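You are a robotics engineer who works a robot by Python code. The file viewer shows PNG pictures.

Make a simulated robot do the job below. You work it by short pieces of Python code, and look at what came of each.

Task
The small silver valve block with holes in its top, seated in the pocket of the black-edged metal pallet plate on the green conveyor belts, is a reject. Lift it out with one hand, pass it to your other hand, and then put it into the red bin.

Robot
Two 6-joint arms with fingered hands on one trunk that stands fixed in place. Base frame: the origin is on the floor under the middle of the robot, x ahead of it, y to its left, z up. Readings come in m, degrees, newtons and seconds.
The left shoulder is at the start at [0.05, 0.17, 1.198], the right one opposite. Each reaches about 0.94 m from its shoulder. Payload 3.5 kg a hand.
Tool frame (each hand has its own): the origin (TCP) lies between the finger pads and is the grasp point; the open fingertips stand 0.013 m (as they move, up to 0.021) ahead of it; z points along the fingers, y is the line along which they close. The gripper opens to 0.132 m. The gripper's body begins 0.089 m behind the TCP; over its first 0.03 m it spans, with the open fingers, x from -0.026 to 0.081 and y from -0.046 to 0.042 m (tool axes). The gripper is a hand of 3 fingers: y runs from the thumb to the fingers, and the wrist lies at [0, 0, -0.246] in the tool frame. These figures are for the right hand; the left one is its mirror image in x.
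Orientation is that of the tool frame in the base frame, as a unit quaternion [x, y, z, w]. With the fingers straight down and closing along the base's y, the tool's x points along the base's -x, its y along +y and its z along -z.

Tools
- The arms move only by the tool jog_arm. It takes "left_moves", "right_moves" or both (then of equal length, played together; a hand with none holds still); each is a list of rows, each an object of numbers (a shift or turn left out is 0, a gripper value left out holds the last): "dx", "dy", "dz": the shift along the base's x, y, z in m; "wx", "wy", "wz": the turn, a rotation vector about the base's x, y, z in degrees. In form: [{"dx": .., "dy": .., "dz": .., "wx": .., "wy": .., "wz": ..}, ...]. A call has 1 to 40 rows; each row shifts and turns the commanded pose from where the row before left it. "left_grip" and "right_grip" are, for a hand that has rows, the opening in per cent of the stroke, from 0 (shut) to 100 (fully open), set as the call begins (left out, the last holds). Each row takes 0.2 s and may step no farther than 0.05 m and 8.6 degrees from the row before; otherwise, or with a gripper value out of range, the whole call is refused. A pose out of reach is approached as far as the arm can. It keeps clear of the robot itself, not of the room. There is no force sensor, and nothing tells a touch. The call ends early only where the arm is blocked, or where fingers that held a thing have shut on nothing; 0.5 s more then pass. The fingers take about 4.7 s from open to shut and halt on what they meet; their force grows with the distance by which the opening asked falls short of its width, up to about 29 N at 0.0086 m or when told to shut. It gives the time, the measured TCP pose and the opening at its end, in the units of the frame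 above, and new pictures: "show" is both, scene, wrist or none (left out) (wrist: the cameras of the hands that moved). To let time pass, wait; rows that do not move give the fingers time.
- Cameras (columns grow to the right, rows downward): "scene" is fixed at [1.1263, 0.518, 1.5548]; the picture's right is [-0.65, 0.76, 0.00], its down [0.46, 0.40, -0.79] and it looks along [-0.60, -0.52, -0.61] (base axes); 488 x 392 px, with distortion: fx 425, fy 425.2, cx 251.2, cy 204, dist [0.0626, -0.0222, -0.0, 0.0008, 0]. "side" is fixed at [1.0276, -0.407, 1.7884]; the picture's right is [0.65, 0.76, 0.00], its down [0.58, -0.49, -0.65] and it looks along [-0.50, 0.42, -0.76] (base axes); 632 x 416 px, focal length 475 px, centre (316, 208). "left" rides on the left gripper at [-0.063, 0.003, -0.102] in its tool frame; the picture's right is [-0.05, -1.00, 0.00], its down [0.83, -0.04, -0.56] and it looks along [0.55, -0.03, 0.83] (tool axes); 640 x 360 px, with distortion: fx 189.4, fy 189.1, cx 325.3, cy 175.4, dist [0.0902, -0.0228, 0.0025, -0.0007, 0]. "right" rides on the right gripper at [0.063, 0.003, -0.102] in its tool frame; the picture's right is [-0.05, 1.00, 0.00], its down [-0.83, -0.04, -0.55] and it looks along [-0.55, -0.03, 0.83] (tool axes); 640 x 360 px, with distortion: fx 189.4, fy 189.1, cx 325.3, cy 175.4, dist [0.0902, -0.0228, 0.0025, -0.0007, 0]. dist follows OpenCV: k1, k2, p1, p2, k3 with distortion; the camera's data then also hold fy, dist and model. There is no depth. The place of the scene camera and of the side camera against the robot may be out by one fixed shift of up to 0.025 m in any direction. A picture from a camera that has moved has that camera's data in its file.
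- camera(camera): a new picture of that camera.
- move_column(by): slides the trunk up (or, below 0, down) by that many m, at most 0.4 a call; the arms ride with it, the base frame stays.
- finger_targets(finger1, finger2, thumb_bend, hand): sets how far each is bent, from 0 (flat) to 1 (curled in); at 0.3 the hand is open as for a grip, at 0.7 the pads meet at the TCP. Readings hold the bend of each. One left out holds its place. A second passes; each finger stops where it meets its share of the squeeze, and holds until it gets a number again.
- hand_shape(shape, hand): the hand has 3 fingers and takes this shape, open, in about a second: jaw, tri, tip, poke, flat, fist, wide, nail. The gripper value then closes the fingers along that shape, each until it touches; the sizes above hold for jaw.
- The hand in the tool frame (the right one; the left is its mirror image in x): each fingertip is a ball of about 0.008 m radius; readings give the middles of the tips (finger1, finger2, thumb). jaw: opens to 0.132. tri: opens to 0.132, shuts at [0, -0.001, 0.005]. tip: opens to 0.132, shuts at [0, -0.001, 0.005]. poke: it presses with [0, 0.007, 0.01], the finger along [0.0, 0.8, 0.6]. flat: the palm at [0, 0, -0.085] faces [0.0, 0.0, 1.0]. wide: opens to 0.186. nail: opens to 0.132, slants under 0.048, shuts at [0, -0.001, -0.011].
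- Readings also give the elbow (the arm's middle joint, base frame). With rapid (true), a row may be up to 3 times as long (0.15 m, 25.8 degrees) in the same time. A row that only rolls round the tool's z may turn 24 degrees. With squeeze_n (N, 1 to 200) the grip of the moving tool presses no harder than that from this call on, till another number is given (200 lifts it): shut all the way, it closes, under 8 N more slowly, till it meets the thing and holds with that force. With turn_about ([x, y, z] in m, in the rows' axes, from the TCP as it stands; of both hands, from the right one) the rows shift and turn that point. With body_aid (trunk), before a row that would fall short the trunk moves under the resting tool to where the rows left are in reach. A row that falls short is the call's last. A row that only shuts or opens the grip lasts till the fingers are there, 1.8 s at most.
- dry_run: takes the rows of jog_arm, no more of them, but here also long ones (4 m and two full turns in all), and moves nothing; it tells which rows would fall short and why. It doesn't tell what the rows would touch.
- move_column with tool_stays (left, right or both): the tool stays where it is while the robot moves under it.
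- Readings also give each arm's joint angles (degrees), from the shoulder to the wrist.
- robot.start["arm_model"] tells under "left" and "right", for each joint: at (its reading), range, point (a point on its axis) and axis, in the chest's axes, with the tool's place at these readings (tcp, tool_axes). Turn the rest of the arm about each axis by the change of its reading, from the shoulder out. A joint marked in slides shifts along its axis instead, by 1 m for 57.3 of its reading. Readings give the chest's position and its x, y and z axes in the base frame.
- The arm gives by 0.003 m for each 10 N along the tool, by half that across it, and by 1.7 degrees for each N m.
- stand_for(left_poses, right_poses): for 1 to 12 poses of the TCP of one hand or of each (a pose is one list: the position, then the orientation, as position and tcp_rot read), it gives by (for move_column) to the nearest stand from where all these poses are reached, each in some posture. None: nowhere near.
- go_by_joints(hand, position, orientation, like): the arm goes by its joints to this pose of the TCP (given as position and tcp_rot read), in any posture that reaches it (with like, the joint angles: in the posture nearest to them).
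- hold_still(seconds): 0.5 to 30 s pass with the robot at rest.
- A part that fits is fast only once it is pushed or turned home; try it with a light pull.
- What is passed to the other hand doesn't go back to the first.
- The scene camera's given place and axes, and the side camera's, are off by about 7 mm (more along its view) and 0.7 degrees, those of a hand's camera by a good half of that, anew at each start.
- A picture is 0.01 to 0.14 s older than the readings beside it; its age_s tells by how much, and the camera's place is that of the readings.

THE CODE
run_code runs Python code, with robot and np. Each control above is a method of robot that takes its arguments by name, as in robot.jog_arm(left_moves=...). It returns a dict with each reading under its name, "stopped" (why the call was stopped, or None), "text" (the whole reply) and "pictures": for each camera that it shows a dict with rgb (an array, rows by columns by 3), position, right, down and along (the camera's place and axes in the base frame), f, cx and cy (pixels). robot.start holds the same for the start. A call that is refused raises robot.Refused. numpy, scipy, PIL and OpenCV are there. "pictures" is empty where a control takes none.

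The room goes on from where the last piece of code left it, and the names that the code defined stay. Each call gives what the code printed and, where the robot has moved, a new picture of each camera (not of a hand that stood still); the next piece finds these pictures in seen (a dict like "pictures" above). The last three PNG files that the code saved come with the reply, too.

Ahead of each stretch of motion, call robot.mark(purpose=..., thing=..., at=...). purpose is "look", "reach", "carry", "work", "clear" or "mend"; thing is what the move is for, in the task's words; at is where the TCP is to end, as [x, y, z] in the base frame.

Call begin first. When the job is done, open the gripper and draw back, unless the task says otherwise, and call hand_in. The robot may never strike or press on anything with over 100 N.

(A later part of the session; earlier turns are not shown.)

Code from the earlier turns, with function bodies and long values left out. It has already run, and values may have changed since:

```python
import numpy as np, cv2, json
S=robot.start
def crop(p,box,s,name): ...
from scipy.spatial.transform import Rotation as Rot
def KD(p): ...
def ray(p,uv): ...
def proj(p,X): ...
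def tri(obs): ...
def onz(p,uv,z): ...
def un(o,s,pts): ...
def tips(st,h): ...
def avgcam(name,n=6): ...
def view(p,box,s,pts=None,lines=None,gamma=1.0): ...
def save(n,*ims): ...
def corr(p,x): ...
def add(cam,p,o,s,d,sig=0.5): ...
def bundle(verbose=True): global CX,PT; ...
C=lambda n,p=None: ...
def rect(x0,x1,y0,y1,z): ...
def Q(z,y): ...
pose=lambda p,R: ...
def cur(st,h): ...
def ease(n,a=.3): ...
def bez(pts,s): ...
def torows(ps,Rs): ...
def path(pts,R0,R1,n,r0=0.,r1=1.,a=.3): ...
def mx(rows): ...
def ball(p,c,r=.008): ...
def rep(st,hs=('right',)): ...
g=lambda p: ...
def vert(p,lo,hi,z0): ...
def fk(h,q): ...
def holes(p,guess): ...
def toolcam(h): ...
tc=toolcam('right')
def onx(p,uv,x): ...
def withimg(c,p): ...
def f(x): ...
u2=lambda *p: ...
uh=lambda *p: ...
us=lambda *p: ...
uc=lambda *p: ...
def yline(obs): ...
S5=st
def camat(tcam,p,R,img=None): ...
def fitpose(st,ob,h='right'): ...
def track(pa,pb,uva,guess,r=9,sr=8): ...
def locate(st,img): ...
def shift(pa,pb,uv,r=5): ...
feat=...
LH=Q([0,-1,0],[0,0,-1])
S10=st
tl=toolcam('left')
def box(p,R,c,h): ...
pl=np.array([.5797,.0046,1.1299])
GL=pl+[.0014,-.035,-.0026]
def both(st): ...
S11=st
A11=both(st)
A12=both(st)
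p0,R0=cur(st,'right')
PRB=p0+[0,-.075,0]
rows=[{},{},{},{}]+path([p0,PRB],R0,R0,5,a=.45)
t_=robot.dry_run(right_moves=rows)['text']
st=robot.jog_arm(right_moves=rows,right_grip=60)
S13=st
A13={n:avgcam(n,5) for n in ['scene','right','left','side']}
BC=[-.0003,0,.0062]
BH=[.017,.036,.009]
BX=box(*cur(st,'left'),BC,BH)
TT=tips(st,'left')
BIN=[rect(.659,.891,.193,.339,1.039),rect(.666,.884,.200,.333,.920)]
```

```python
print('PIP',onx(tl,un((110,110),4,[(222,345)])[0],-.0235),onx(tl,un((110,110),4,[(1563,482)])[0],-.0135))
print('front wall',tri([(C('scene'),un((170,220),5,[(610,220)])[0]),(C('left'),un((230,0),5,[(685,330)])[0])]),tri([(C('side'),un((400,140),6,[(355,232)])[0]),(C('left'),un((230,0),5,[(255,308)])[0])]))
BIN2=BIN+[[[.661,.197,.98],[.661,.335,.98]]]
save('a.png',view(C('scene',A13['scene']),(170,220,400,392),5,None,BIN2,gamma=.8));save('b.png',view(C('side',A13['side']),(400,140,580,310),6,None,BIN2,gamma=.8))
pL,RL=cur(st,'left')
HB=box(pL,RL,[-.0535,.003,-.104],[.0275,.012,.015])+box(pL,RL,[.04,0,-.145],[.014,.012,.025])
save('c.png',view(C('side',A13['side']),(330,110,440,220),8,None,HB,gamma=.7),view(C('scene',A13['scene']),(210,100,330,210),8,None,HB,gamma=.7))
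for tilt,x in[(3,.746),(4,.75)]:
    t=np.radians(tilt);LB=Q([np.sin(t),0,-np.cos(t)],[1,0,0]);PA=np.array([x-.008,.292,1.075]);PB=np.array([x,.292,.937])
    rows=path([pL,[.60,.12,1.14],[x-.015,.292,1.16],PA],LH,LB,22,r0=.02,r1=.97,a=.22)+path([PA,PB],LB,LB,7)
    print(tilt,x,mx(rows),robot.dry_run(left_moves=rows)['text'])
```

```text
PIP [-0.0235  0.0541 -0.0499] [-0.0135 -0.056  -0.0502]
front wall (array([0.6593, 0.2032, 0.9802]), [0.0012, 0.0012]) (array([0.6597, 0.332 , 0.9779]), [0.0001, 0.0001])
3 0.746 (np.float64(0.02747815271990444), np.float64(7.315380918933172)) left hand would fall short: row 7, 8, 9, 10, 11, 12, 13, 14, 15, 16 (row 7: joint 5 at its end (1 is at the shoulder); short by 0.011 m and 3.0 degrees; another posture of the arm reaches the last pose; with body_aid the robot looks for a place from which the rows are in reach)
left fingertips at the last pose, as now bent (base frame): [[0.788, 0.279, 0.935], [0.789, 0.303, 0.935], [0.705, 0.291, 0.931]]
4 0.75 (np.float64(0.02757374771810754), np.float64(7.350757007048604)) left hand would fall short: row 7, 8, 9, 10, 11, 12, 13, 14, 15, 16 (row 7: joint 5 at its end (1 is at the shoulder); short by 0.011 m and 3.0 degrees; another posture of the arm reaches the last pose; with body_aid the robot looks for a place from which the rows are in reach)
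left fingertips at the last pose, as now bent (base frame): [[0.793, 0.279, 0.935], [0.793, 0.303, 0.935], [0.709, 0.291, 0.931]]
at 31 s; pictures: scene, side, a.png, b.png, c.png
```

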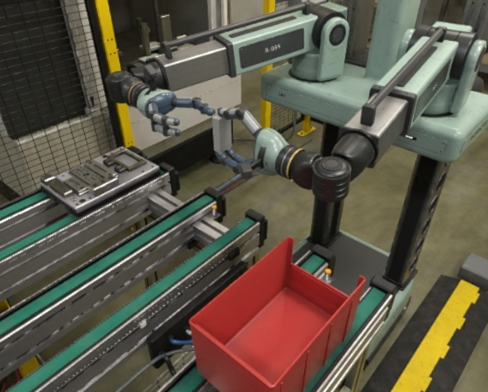

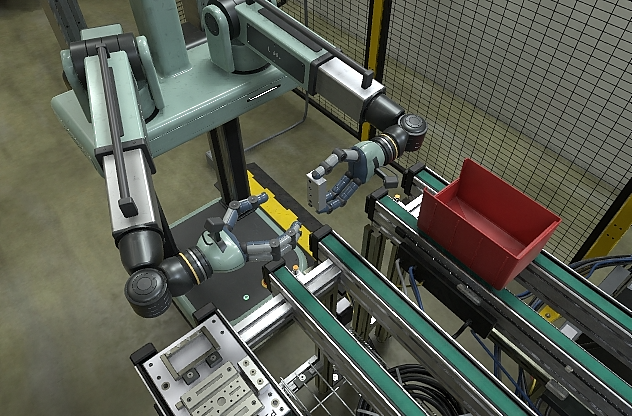

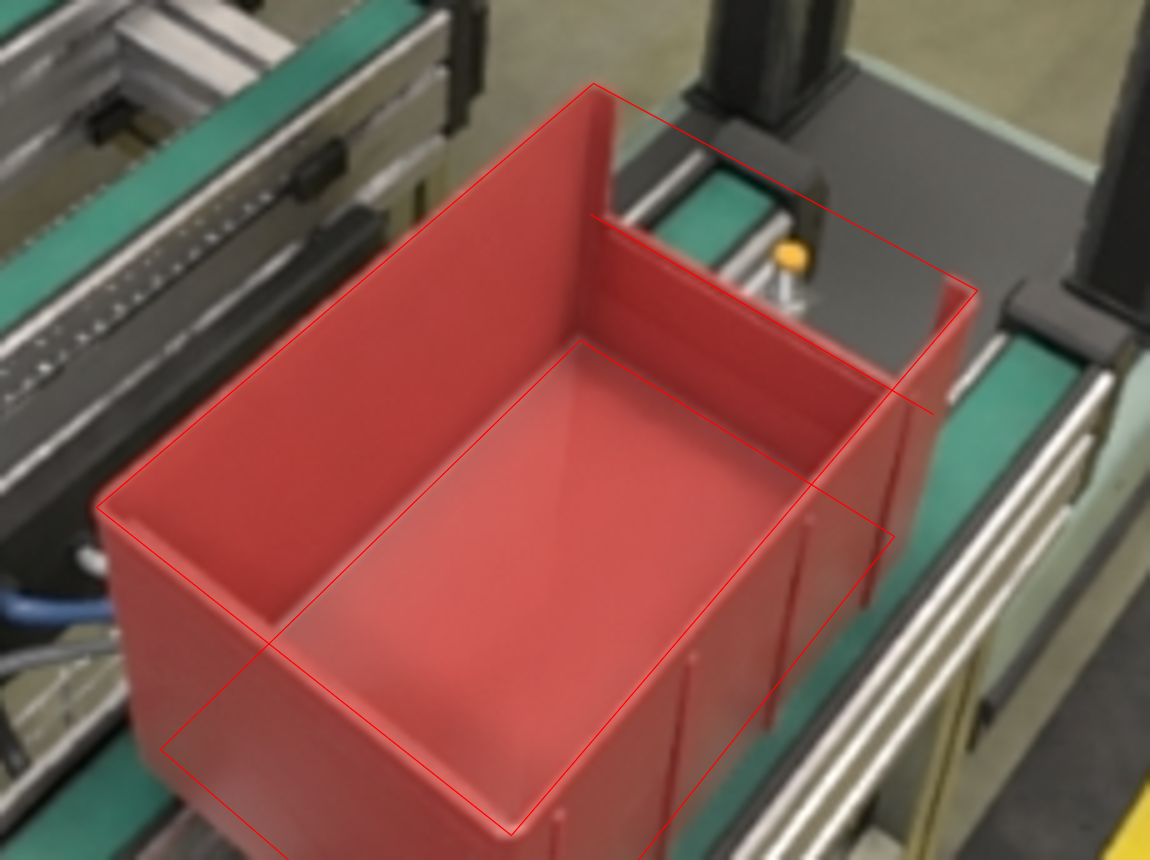

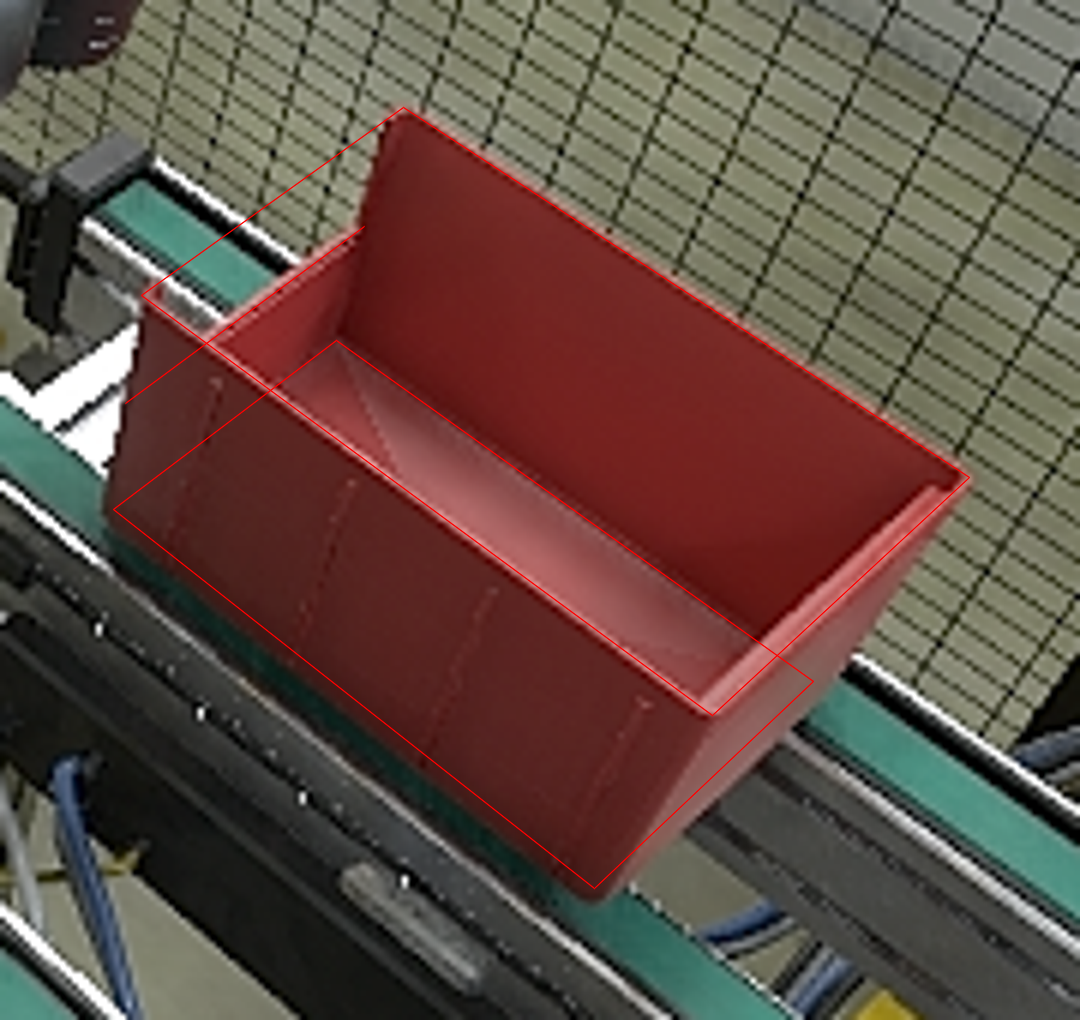

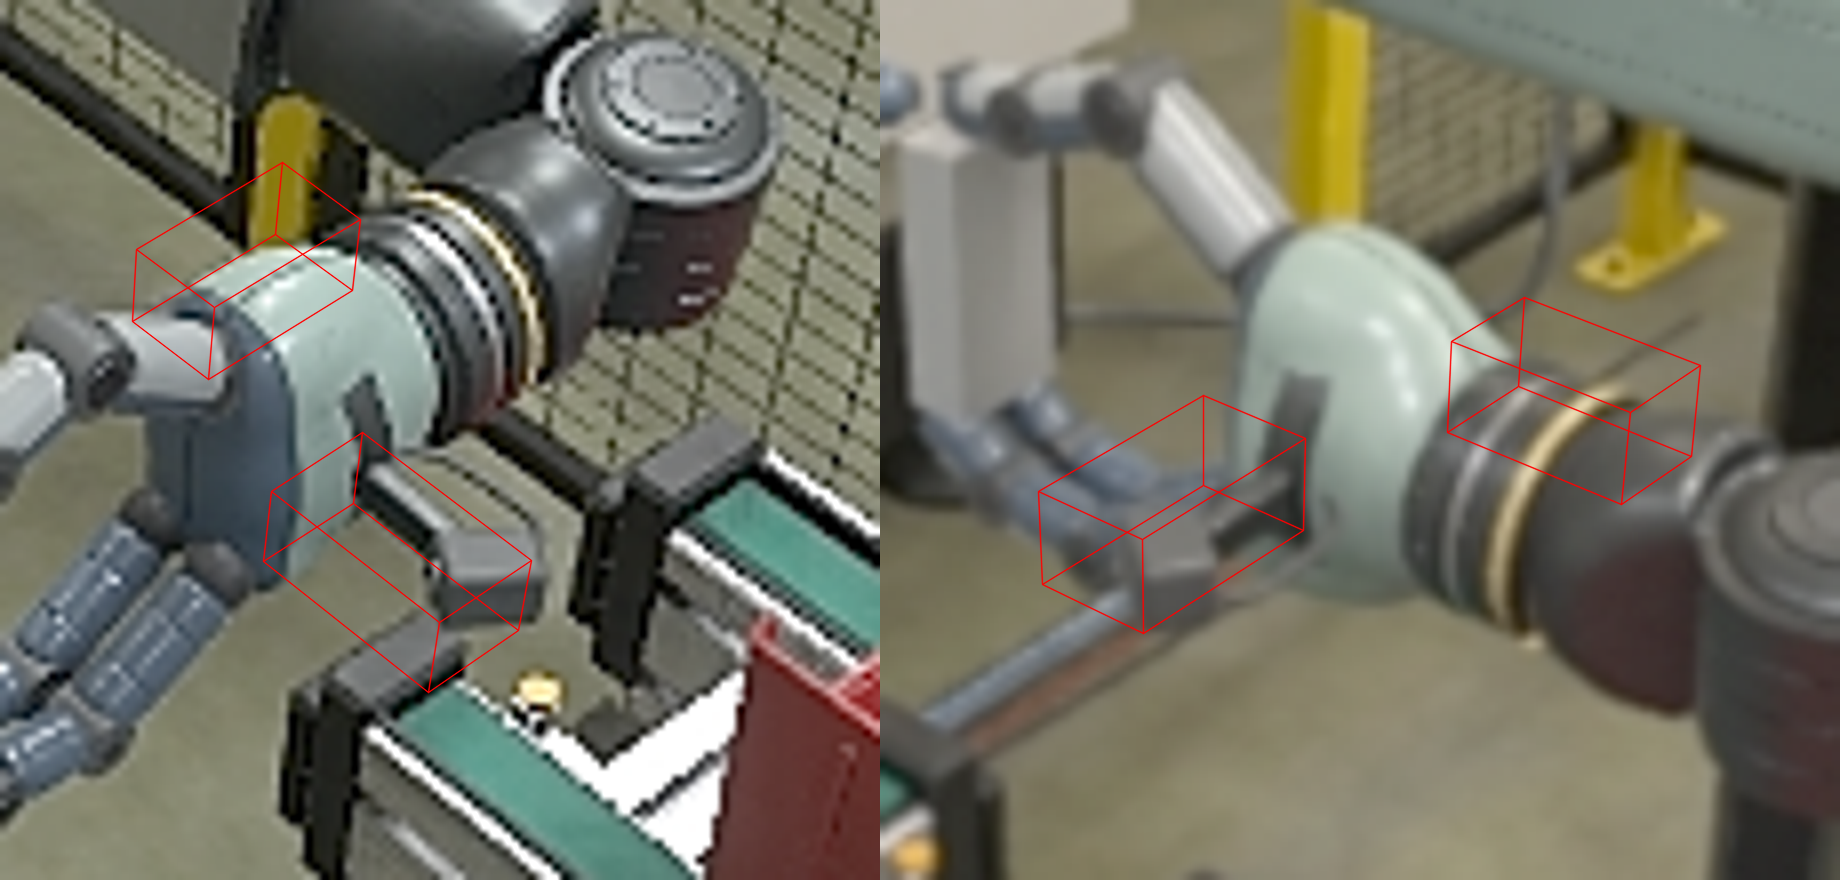

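```python
def intool(c,st_,h):
    p_,R_=cur(st_,h);q=dict(c);q['position']=R_.inv().apply(c['position']-p_)
    for k in('right','down','along'): q[k]=R_.inv().apply(c[k])
    return q
print('rear box front outer edge',tri([(intool(C('side'),S,'right'),un((110,170),6,[(420,283)])[0]),(intool(C('side'),S5,'right'),un((140,300),9,[(1095-990,288)])[0]),(intool(camat(tl,*cur(S11,'left')),S11,'right'),un((210,90),7,[(568,165)])[0])]))
TILT=3
def RLu(u): return Rot.from_rotvec([0,-TILT*u,0],degrees=True)*Rot.from_rotvec([90*u,0,0],degrees=True)*LH*Rot.from_rotvec([0,0,90*u],degrees=True)
LB=RLu(1);print(LB.as_matrix())
def grid(lo,hi): return np.array(np.meshgrid(*[np.linspace(a,b,max(2,int((b-a)/.008)+1)) for a,b in zip(lo,hi)])).reshape(3,-1).T
HP=np.vstack([grid([-.022,-.058,-.03],[.022,.058,.016]),grid([-.025,-.072,-.09],[.025,.072,-.03]),grid([-.028,-.046,-.15],[.028,.046,-.085]),grid([-.088,-.012,-.125],[-.026,.018,-.089]),grid([.026,-.012,-.17],[.058,.012,-.119]),grid([-.045,-.045,-.29],[.045,.045,-.15])])
WALLS=[([.657,.192,.915],[.893,.199,1.042]),([.657,.334,.915],[.893,.341,1.042]),([.657,.192,.915],[.666,.341,.982]),([.878,.192,.915],[.893,.341,1.042]),([.657,.192,.915],[.665,.205,1.042]),([.657,.328,.915],[.665,.341,1.042])]
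def clear(p,R):
    X=p+R.apply(HP);return min(np.linalg.norm(np.maximum(0,np.maximum(np.array(lo)-X,X-np.array(hi))),axis=1).min() for lo,hi in WALLS)
PA=np.array([.740,.296,1.055]);PB=np.array([.750,.296,.938])
s=ease(22,.22);ps=bez([pL,[.60,.12,1.14],[.725,.296,1.17],PA],s);Rs=[RLu(u) for u in np.clip((s-.01)/.91,0,1)]
print(np.array([clear(p,R) for p,R in zip(ps,Rs)]),np.array([clear(PA+(PB-PA)*u,LB) for u in np.linspace(0,1,8)]))
rowsA=torows(ps,Rs);print(mx(rowsA))
print(robot.dry_run(left_moves=rowsA+path([PA,[.748,.296,1.0],PB],LB,LB,7))['text'])
```

```text
rear box front outer edge (array([-0.0405,  0.0013, -0.0988]), [0.0008, 0.0029, 0.0034])
[[-0.      0.9986  0.0523]
 [ 1.      0.     -0.    ]
 [-0.      0.0523 -0.9986]]
[0.0528 0.0527 0.0564 0.0668 0.0815 0.0736 0.0697 0.0629 0.053  0.0488
 0.046  0.0539 0.0679 0.0747 0.0766 0.0659 0.0561 0.0462 0.0314 0.0209
 0.0163 0.016  0.016 ] [0.016  0.016  0.0101 0.0088 0.0092 0.0095 0.0091 0.009 ]
(np.float64(0.027621818704075676), np.float64(8.110584129845765))
left hand would fall short: row 29 (row 29: joint 3 at its end (1 is at the shoulder); short by 0.006 m and 0.0 degrees; no clear posture reaches the last pose from here; it does with the tool turned by [0.0, -15.0, 0.0] degrees about the base axes; with body_aid the robot looks for a place from which the rows are in reach)
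left fingertips at the last pose, as now bent (base frame): [[0.792, 0.283, 0.936], [0.792, 0.307, 0.936], [0.709, 0.295, 0.932]]
at 31 s; pictures: scene, side
```

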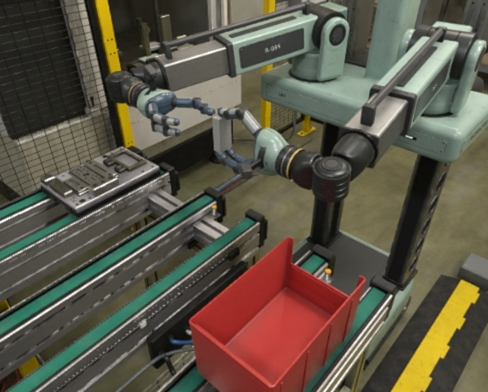

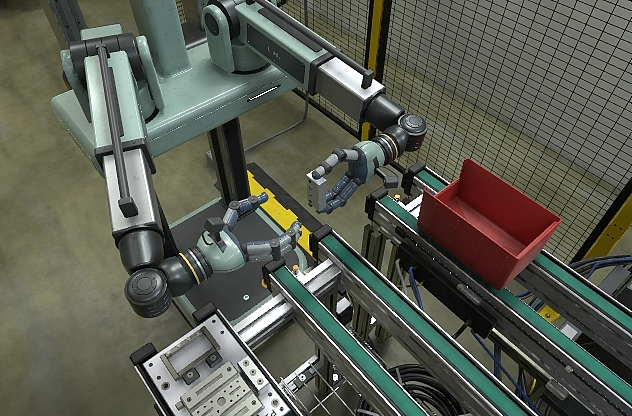

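```python
cl=intool(camat(tc,*cur(S13,'right')),S13,'left');cl2=intool(camat(tc,*cur(S10,'right')),S10,'left');sl=intool(C('side'),S13,'left')
for z in(-.10,-.12):
    print(z,'box',onz(cl,un((270,30),7,[(158,510)])[0],z),onz(cl2,un((230,50),6,[(343,330)])[0],z),'cam',onz(cl,un((270,30),7,[(683,500)])[0],z),onz(cl,un((270,30),7,[(722,470)])[0],z),onz(cl2,un((230,50),6,[(892,315)])[0],z))
def ony(p,uv,y):
    o,v=ray(p,uv);return o+v*(y-o[1])/v[1]
print('cam top face',np.array([ony(sl,u,-.006) for u in un((330,110),8,[(440,540),(462,588),(540,575),(520,530)])]))
sr=intool(C('side'),S5,'right');print('box side face',np.array([ony(sr,u,.008) for u in un((140,300),9,[(1070-990,305),(1022-990,232),(1125-990,280)])]))
TILT=4;LB=RLu(1)
HP=np.vstack([grid([-.022,-.058,-.03],[.022,.058,.016]),grid([-.025,-.072,-.09],[.025,.072,-.03]),grid([-.028,-.046,-.15],[.028,.046,-.085]),grid([-.083,-.012,-.125],[-.026,.018,-.089]),grid([.026,-.012,-.15],[.043,.012,-.098]),grid([-.045,-.045,-.29],[.045,.045,-.15])])
WALLS[0]=([.657,.192,.915],[.893,.197,1.042]);WALLS[1]=([.657,.335,.915],[.893,.341,1.042])
PA=np.array([.738,.287,1.055]);PB=np.array([.747,.287,.939])
s=ease(22,.22);ps=bez([pL,[.60,.12,1.14],[.723,.287,1.17],PA],s);Rs=[RLu(u) for u in np.clip((s-.01)/.91,0,1)]
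print(np.array([clear(p,R) for p,R in zip(ps,Rs)]),np.array([clear(p,LB) for p in bez([PA,[.747,.287,1.0],PB],np.linspace(0,1,8))]))
rowsA=torows(ps,Rs);print(mx(rowsA))
print(robot.dry_run(left_moves=rowsA+path([PA,[.747,.287,1.0],PB],LB,LB,7))['text'])
```

```text
-0.1 box [ 0.0405 -0.0029 -0.1   ] [ 0.0384 -0.0076 -0.1   ] cam [-0.0711  0.0013 -0.1   ] [-0.0788 -0.0041 -0.1   ] [-0.0794 -0.0039 -0.1   ]
-0.12 box [ 0.0436  0.0015 -0.12  ] [ 0.042  -0.0031 -0.12  ] cam [-0.0755  0.0059 -0.12  ] [-0.0836  0.0002 -0.12  ] [-0.085   0.0009 -0.12  ]
cam top face [[-0.0612 -0.006  -0.1099]
 [-0.0752 -0.006  -0.1027]
 [-0.084  -0.006  -0.1194]
 [-0.071  -0.006  -0.1264]]
box side face [[-0.0427  0.008  -0.1095]
 [-0.0433  0.008  -0.1365]
 [-0.0332  0.008  -0.1064]]
[0.0528 0.0527 0.0564 0.0668 0.0816 0.0741 0.0702 0.0637 0.0536 0.0505
 0.0462 0.0532 0.0663 0.0724 0.074  0.0709 0.062  0.0523 0.0361 0.0263
 0.0245 0.0248 0.0247] [0.0247 0.0257 0.0174 0.0166 0.0167 0.0166 0.0069 0.005 ]
(np.float64(0.02707922146173707), np.float64(8.153844486911629))
every row is in reach
left fingertips at the last pose, as now bent (base frame): [[0.79, 0.274, 0.937], [0.79, 0.298, 0.937], [0.706, 0.286, 0.933]]
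at 31 s; pictures: scene, side
```

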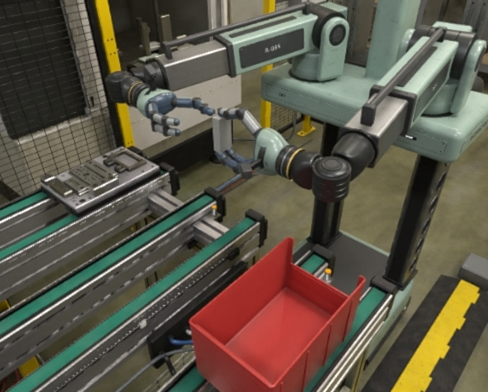

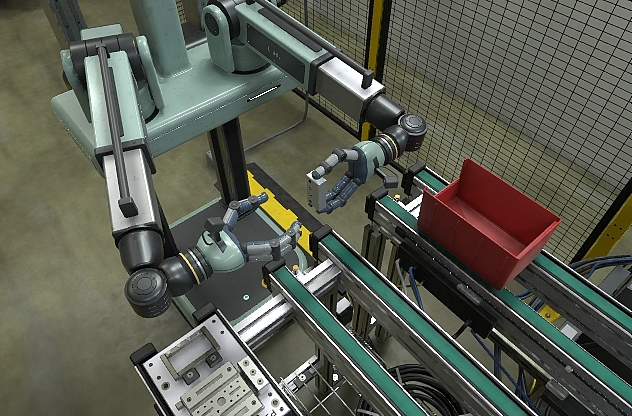

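```python
u=np.linspace(0,1,400);PM=np.array([.747,.286,.972]);PA=np.array([.738,.286,1.055])
dense=np.vstack([bez([pL,[.60,.12,1.14],[.723,.286,1.17],PA],u),bez([PA,[.744,.286,1.01],PM],u)[1:]]);ur=np.r_[np.clip((u-.01)/.91,0,1),np.ones(399)]
arc=np.r_[0,np.cumsum(np.linalg.norm(np.diff(dense,axis=0),axis=1))];s=ease(25,.2)*arc[-1]
ps=np.array([np.interp(s,arc,dense[:,i]) for i in range(3)]).T;Rs=[RLu(v) for v in np.interp(s,arc,ur)]
rows=torows(ps,Rs);print(mx(rows),min(clear(p,R) for p,R in zip(ps,Rs)))
t_=robot.dry_run(left_moves=rows)['text'];print(t_)
assert t_.startswith('every row') and mx(rows)[1]<8.6
robot.mark(purpose='carry',thing='small silver valve block',at=[.747,.286,.939])
st=robot.jog_arm(left_moves=rows);rep(st,('left',))
S14=st;A14={n:avgcam(n,5) for n in ['scene','right','left','side']}
BX=box(*cur(st,'left'),BC,BH);TT=tips(st,'left')
save('a.png',view(camat(tl,*cur(st,'left'),A14['left']),(0,0,640,360),3,TT,BX+[np.vstack([np.linspace(a_,b_,12) for a_,b_ in zip(BIN[1][:-1],BIN[1][1:])])],gamma=.8))
save('b.png',view(C('scene',A14['scene']),(170,170,400,392),5,None,BX,gamma=.8));save('c.png',view(C('side',A14['side']),(400,100,580,310),5,None,None,gamma=.8))
```

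```text
(np.float64(0.023658705223246708), np.float64(11.226494897561663)) 0.016501737708756837
every row is in reach
left fingertips at the last pose, as now bent (base frame): [[0.789, 0.273, 0.97], [0.789, 0.297, 0.97], [0.706, 0.285, 0.965]]
Traceback (most recent call last):
  File "code34", line 8, in <module>
    assert t_.startswith('every row') and mx(rows)[1]<8.6
           ^^^^^^^^^^^^^^^^^^^^^^^^^^^^^^^^^^^^^^^^^^^^^^
AssertionError
at 31 s; pictures: scene, side
```

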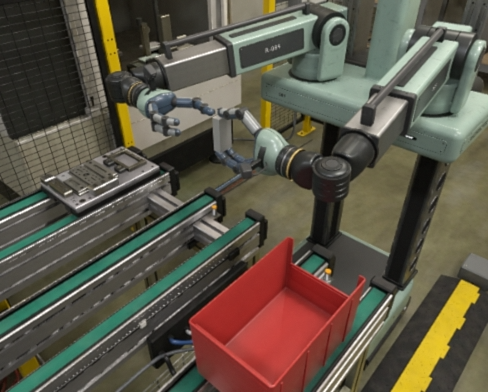

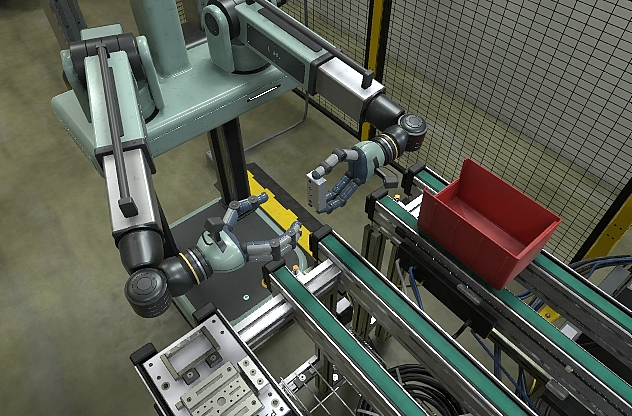

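```python
s=ease(26,.2)*arc[-1]
ps=np.array([np.interp(s,arc,dense[:,i]) for i in range(3)]).T;Rs=[RLu(v) for v in np.clip(s/(arc[399]-.005),0,1)]
rows=torows(ps,Rs);cm=min(clear(p,R) for p,R in zip(ps,Rs));print(mx(rows),cm)
t_=robot.dry_run(left_moves=rows)['text'];print(t_)
assert t_.startswith('every row') and mx(rows)[1]<8.6 and cm>.014
robot.mark(purpose='carry',thing='small silver valve block',at=[.747,.286,.939])
st=robot.jog_arm(left_moves=rows);rep(st,('left',))
S14=st;A14={n:avgcam(n,5) for n in ['scene','right','left','side']}
BX=box(*cur(st,'left'),BC,BH);TT=tips(st,'left')
FL=[np.vstack([np.linspace(a_,b_,12) for a_,b_ in zip(rect(.666,.82,.2,.333,.92)[:-1],rect(.666,.82,.2,.333,.92)[1:])])]
save('a.png',view(camat(tl,*cur(st,'left'),A14['left']),(20,0,620,360),3,TT,BX+FL,gamma=.8))
save('b.png',view(C('scene',A14['scene']),(170,170,400,392),5,None,BX,gamma=.8));save('c.png',view(C('side',A14['side']),(400,100,580,310),5,None,None,gamma=.8))
```

```text
(np.float64(0.02274845571513836), np.float64(7.515360760862194)) 0.016501737708756837
every row is in reach
left fingertips at the last pose, as now bent (base frame): [[0.79, 0.273, 0.97], [0.79, 0.297, 0.97], [0.706, 0.285, 0.966]]
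t 36.3 stopped None
left [0.7483, 0.285, 0.9724] [0.707, 0.707, 0.024, 0.026] 0.0664 [[-0.0125, 0.0415, 0.0052], [0.012, 0.0414, 0.0045], [-0.0001, -0.0433, 0.0038]] [9.7, 91.7, 0.0, 15.5, 0.9, -87.7, -9.7] 
 [[0.7901 0.2725 0.9702]
 [0.7899 0.297  0.9708]
 [0.7054 0.2849 0.9656]]
at 36 s; pictures: scene, right, left, side, a.png, b.png, c.png
```

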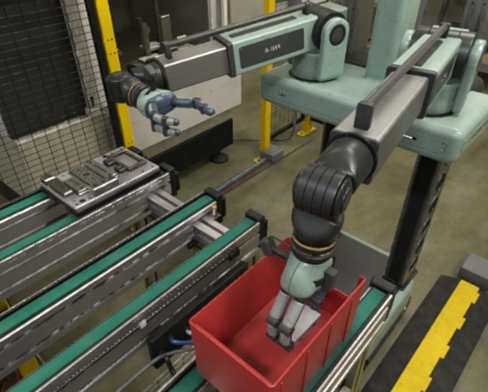

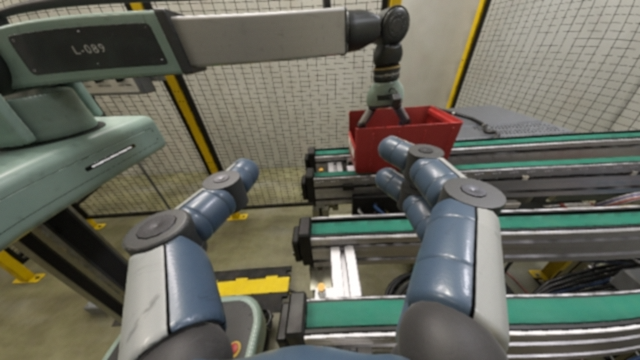

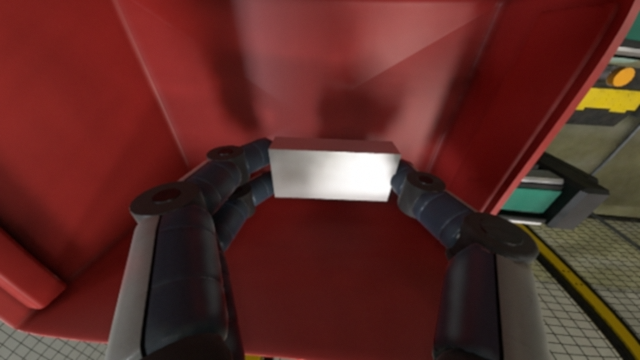

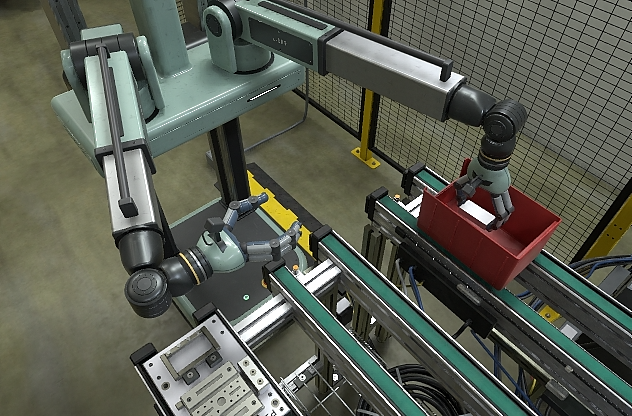

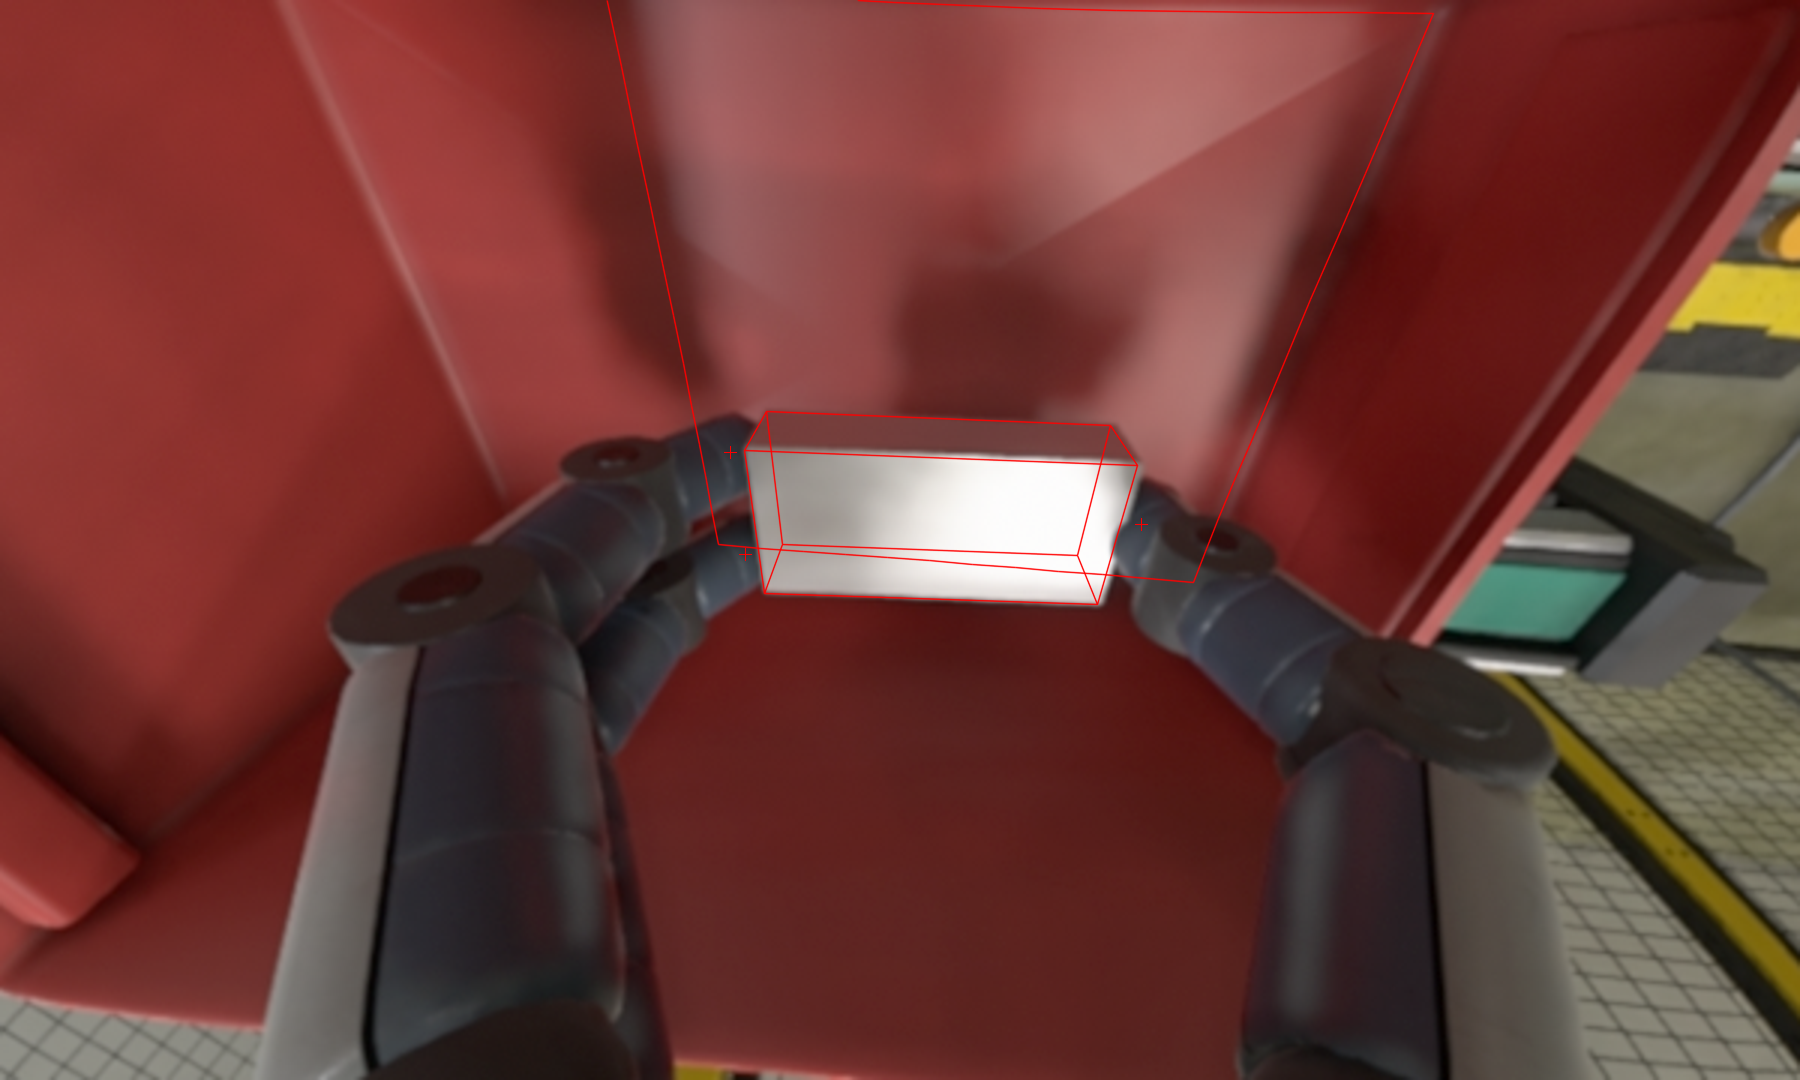

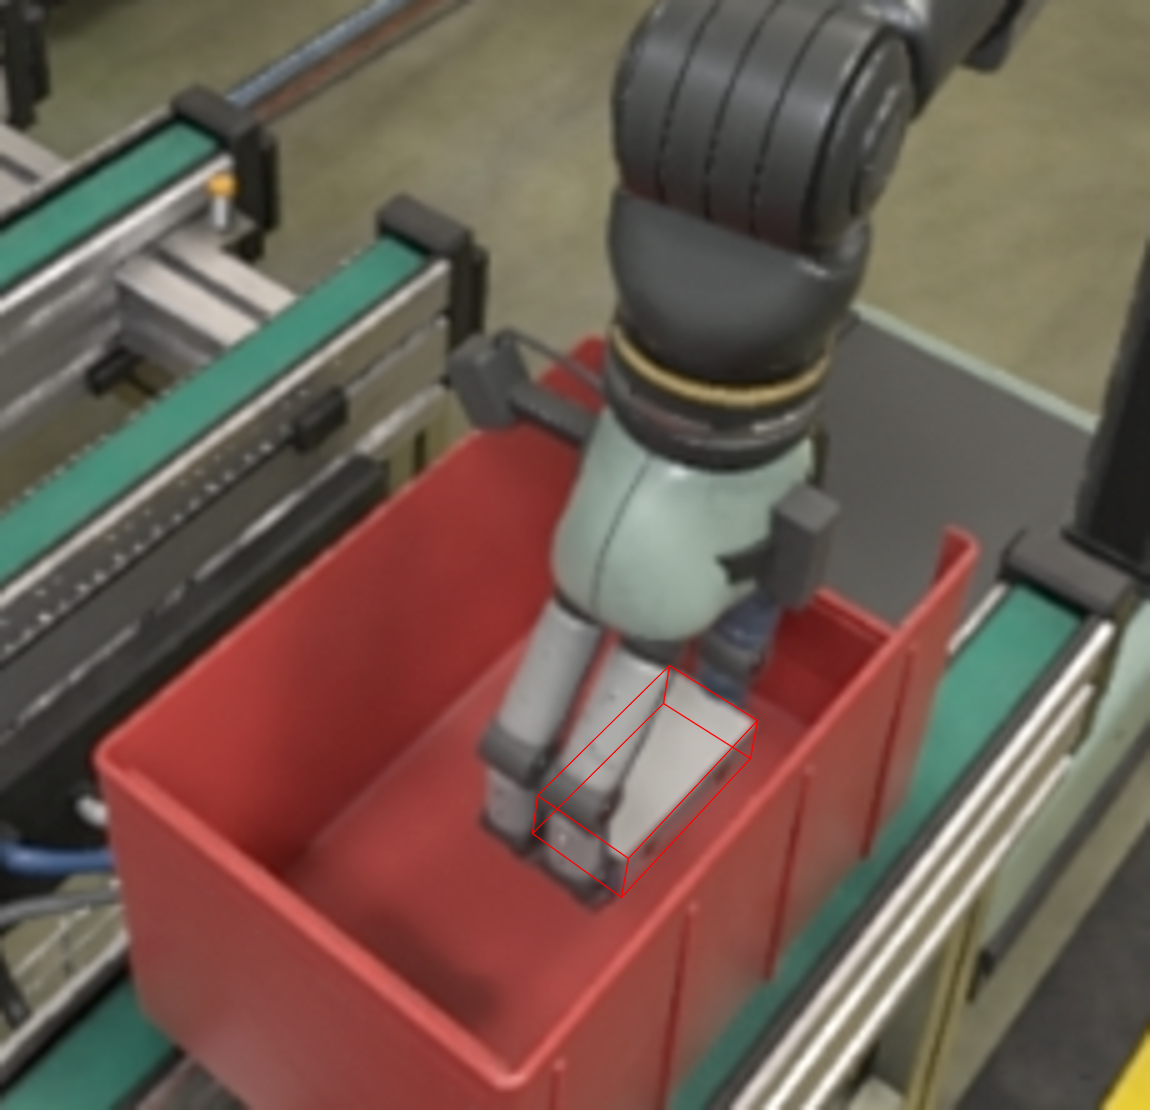

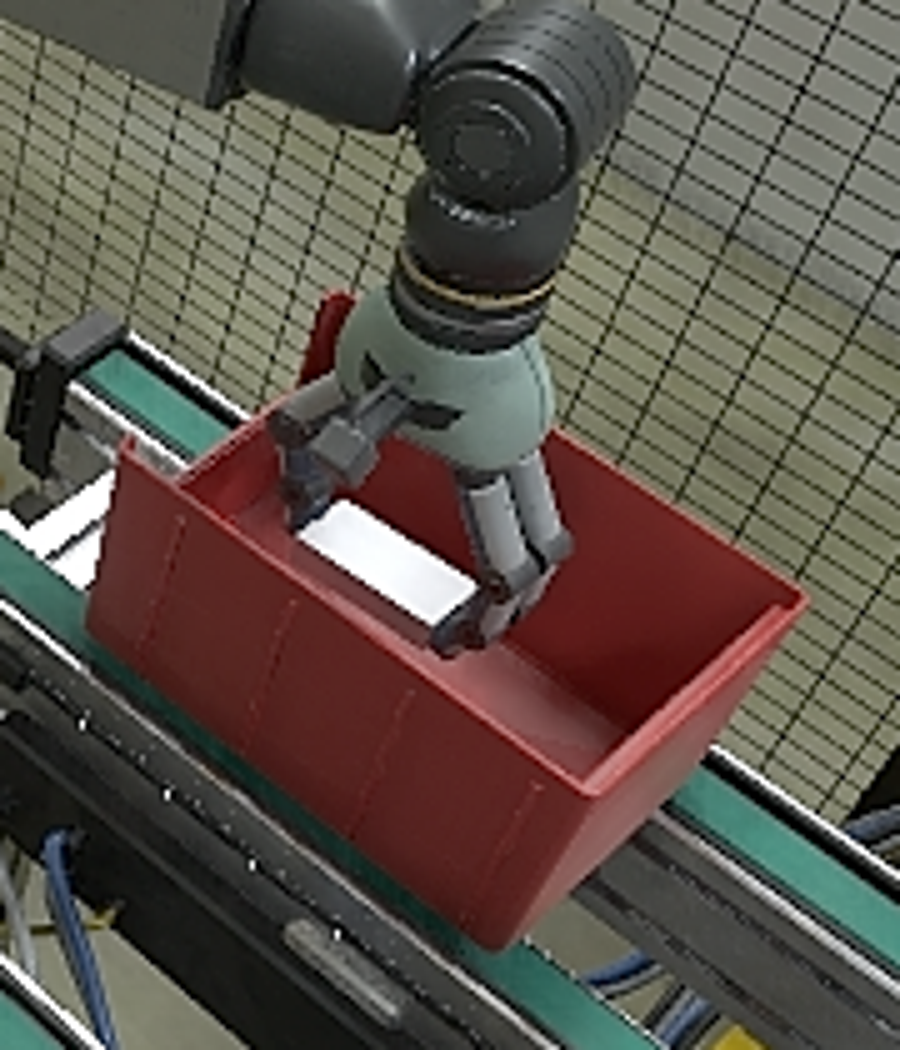

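```python
c14=camat(tl,*cur(S14,'left'));u3=lambda *p:un((20,0),3,p)
F=tri([(c14,u3((1440,12))[0]),(C('scene'),un((170,220),5,[(582,338)])[0]),(C('left'),un((230,0),5,[(667,292)])[0])]);print(F)
e1=yline([(c14,u3((1345,230))[0]),(C('left'),un((230,0),5,[(667,292)])[0])]);print(e1)
for z in(.916,.92,.924): print(z,onz(c14,u3((1345,230))[0],z),onz(c14,u3((400,260))[0],z))
assert abs(F[0][2]-.92)<.004
robot.mark(purpose='carry',thing='small silver valve block',at=[.747,.286,.9375])
st=robot.jog_arm(left_moves=[{'dz':v} for v in(-.005,-.010,-.009,-.006,-.003,-.0015)]);rep(st,('left',))
S15=st;A15={n:avgcam(n,4) for n in ['scene','left']}
print(fk('left',st['left_joint angles'])[0]-fk('left',S14['left_joint angles'])[0])
BX=box(*cur(st,'left'),BC,BH);TT=tips(st,'left')
save('a.png',view(camat(tl,*cur(st,'left'),A15['left']),(170,60,500,260),5,TT,BX,gamma=.7))
save('b.png',view(C('scene',A15['scene']),(170,170,400,392),5,None,None,gamma=.8))
```

```text
(array([0.6663, 0.2002, 0.9219]), [0.0003, 0.0009, 0.0008])
[0.6668 0.9232]
0.916 [0.6628 0.2347 0.916 ] [0.8881 0.2537 0.916 ]
0.92 [0.665  0.2343 0.92  ] [0.8844 0.2528 0.92  ]
0.924 [0.6672 0.234  0.924 ] [0.8808 0.2519 0.924 ]
t 37.7 stopped None
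left [0.7494, 0.2844, 0.939] [0.707, 0.707, 0.024, 0.026] 0.0664 [[-0.0125, 0.0415, 0.0052], [0.012, 0.0414, 0.0045], [-0.0001, -0.0433, 0.0038]] [9.6, 88.9, 0.0, 15.6, 0.9, -84.9, -9.7] 
 [[0.7912 0.2719 0.9368]
 [0.791  0.2964 0.9374]
 [0.7065 0.2843 0.9322]]
[ 0.0021 -0.0009 -0.0338]
at 38 s; pictures: scene, left, side, a.png, b.png
```

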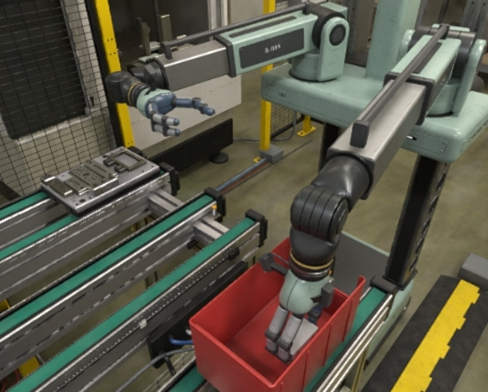

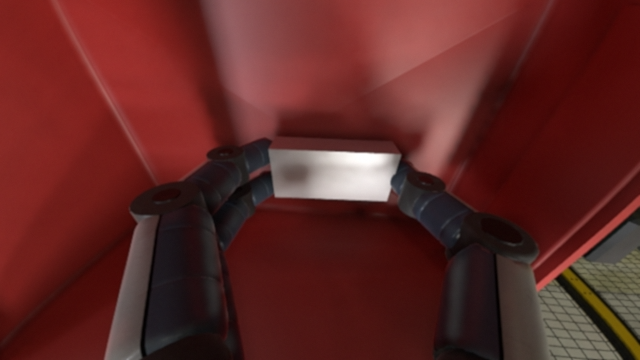

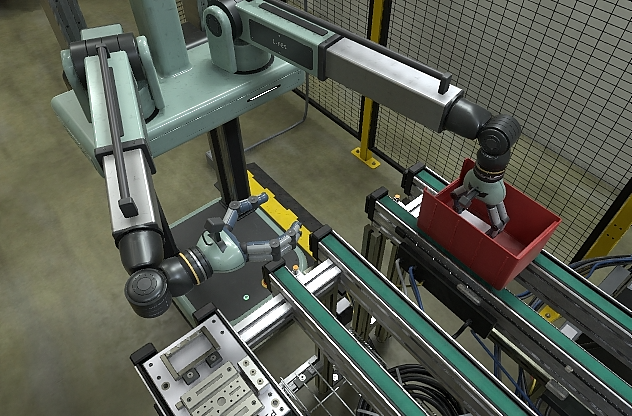

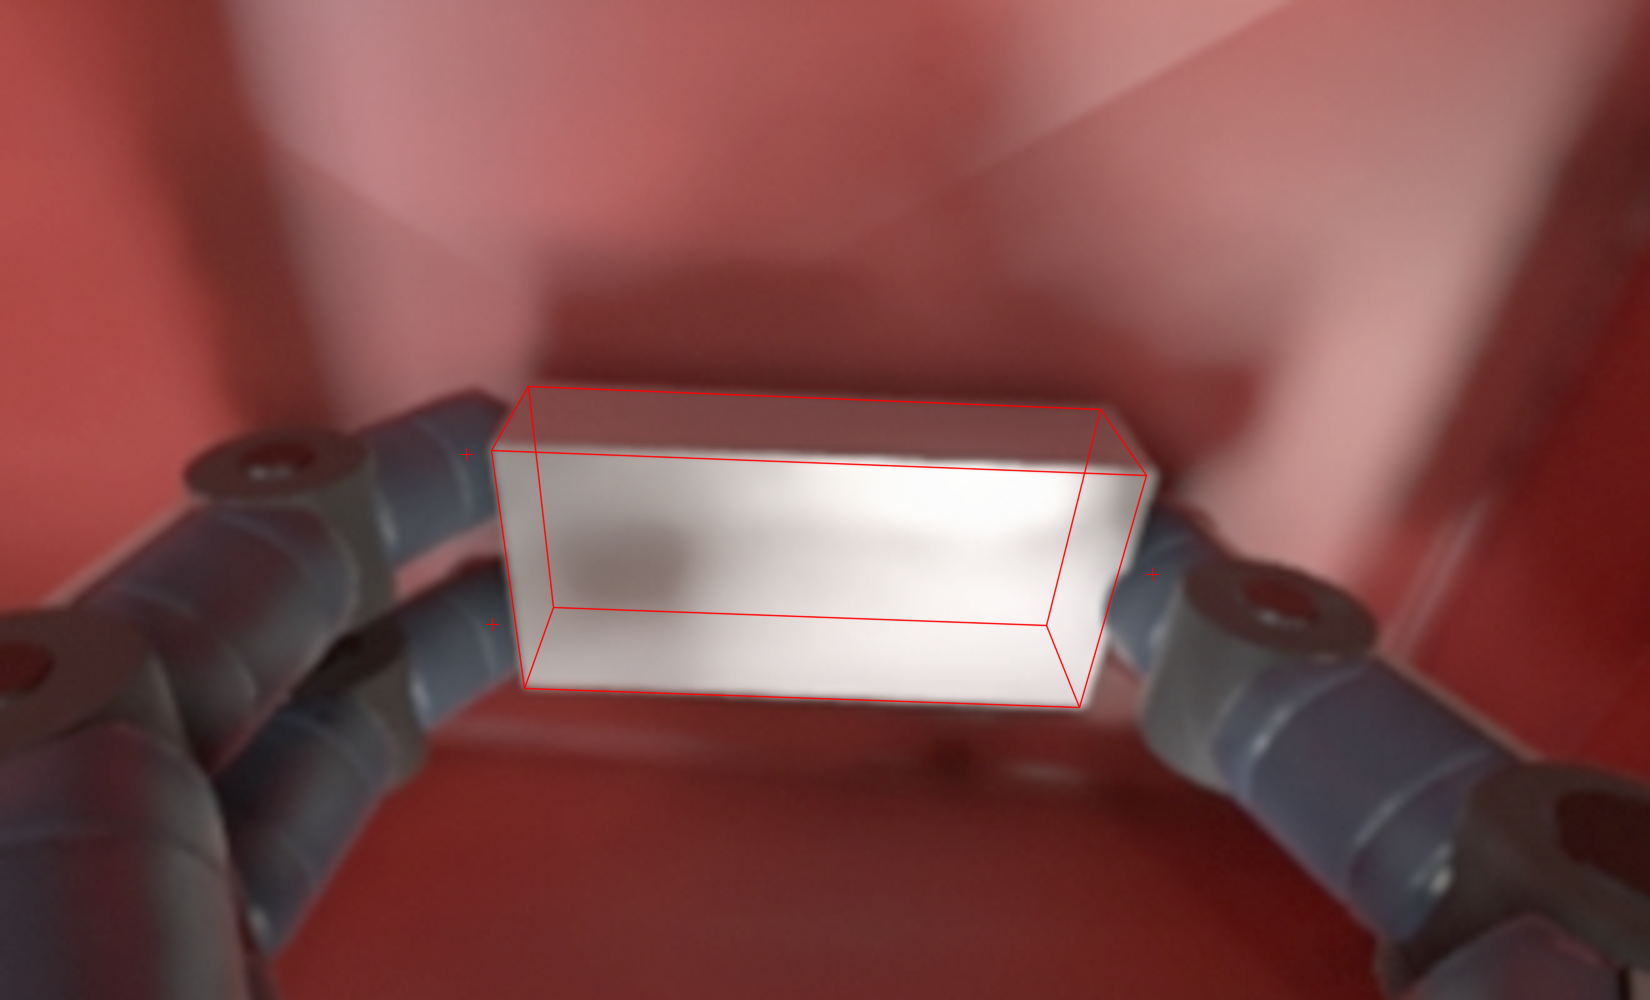

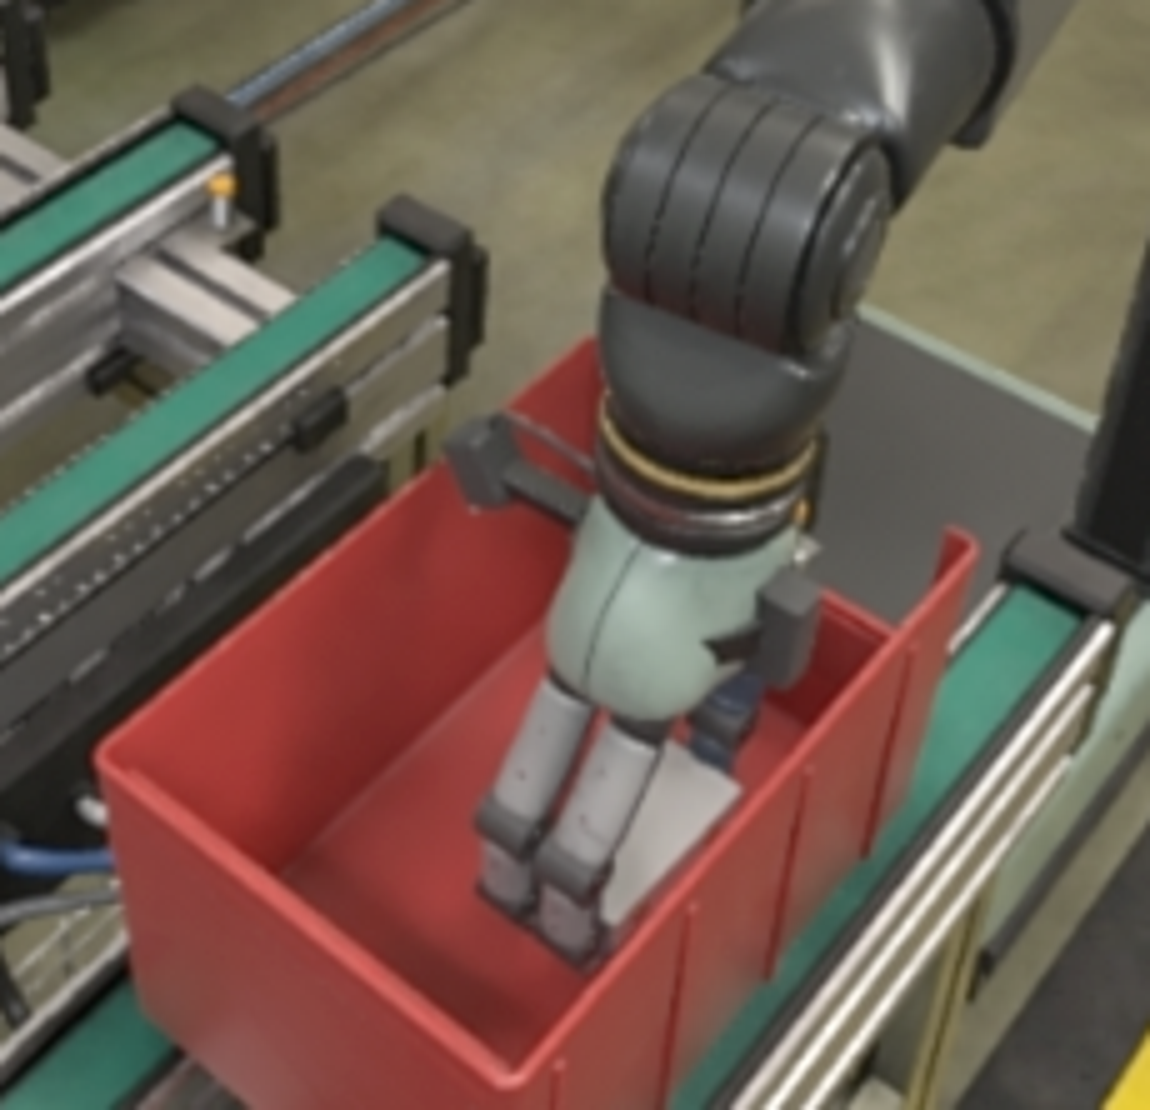

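```python
p0=np.array([.747,.286,.9375]);PE=np.array([.705,.286,1.13])
rows=path([p0,[.747,.286,1.06],PE],LB,LB,9,a=.4);print(mx(rows))
t_=robot.dry_run(left_moves=rows)['text'];print(t_)
assert t_.startswith('every row')
robot.mark(purpose='clear',thing='small silver valve block',at=PE.tolist())
st=robot.jog_arm(left_moves=[{}],left_grip=64);rep(st,('left',))
assert st['left_width']>.078
st=robot.jog_arm(left_moves=rows);rep(st,('left','right'))
A16={n:avgcam(n,4) for n in ['scene','left','side']}
save('a.png',view(C('scene',A16['scene']),(170,220,400,392),5,None,BIN[:1],gamma=.8))
save('b.png',view(C('side',A16['side']),(120,296,300,416),6,None,[rect(.5808,.6346,-.4026,-.310,.955)]))
```

```text
(np.float64(0.03705983564069518), np.float64(0.0))
every row is in reach
left fingertips at the last pose, as now bent (base frame): [[0.748, 0.273, 1.128], [0.748, 0.297, 1.128], [0.664, 0.285, 1.124]]
t 38.8 stopped None
left [0.7489, 0.2849, 0.9379] [0.707, 0.707, 0.024, 0.026] 0.0824 [[-0.012, 0.0487, 0.006], [0.0122, 0.0493, 0.005], [-0.0003, -0.052, 0.0038]] [9.7, 88.8, 0.0, 15.5, 0.9, -84.8, -9.7] 
 [[0.7979 0.2729 0.9354]
 [0.7984 0.2971 0.9364]
 [0.6973 0.2846 0.9304]]
t 41.1 stopped None
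left [0.707, 0.2855, 1.1304] [0.707, 0.707, 0.024, 0.026] 0.0824 [[-0.012, 0.0487, 0.006], [0.0122, 0.0493, 0.005], [-0.0003, -0.052, 0.0038]] [10.3, 105.4, 0.0, 14.5, 0.9, -101.4, -10.2] 
 [[0.756  0.2735 1.1279]
 [0.7565 0.2977 1.1289]
 [0.6554 0.2852 1.1229]]
right [0.5794, -0.1231, 1.13] [0.504, 0.496, 0.504, -0.497] 0.078 [[0.0115, 0.0472, 0.0062], [-0.0124, 0.047, 0.0053], [-0.0004, -0.0484, 0.0037]] [20.8, 83.2, 0.0, 8.4, 87.6, -109.8, -7.2] 
 [[ 0.6267 -0.1176  1.1415]
 [ 0.6265 -0.1185  1.1176]
 [ 0.5311 -0.1187  1.1297]]
at 41 s; pictures: scene, right, left, side, a.png, b.png
```

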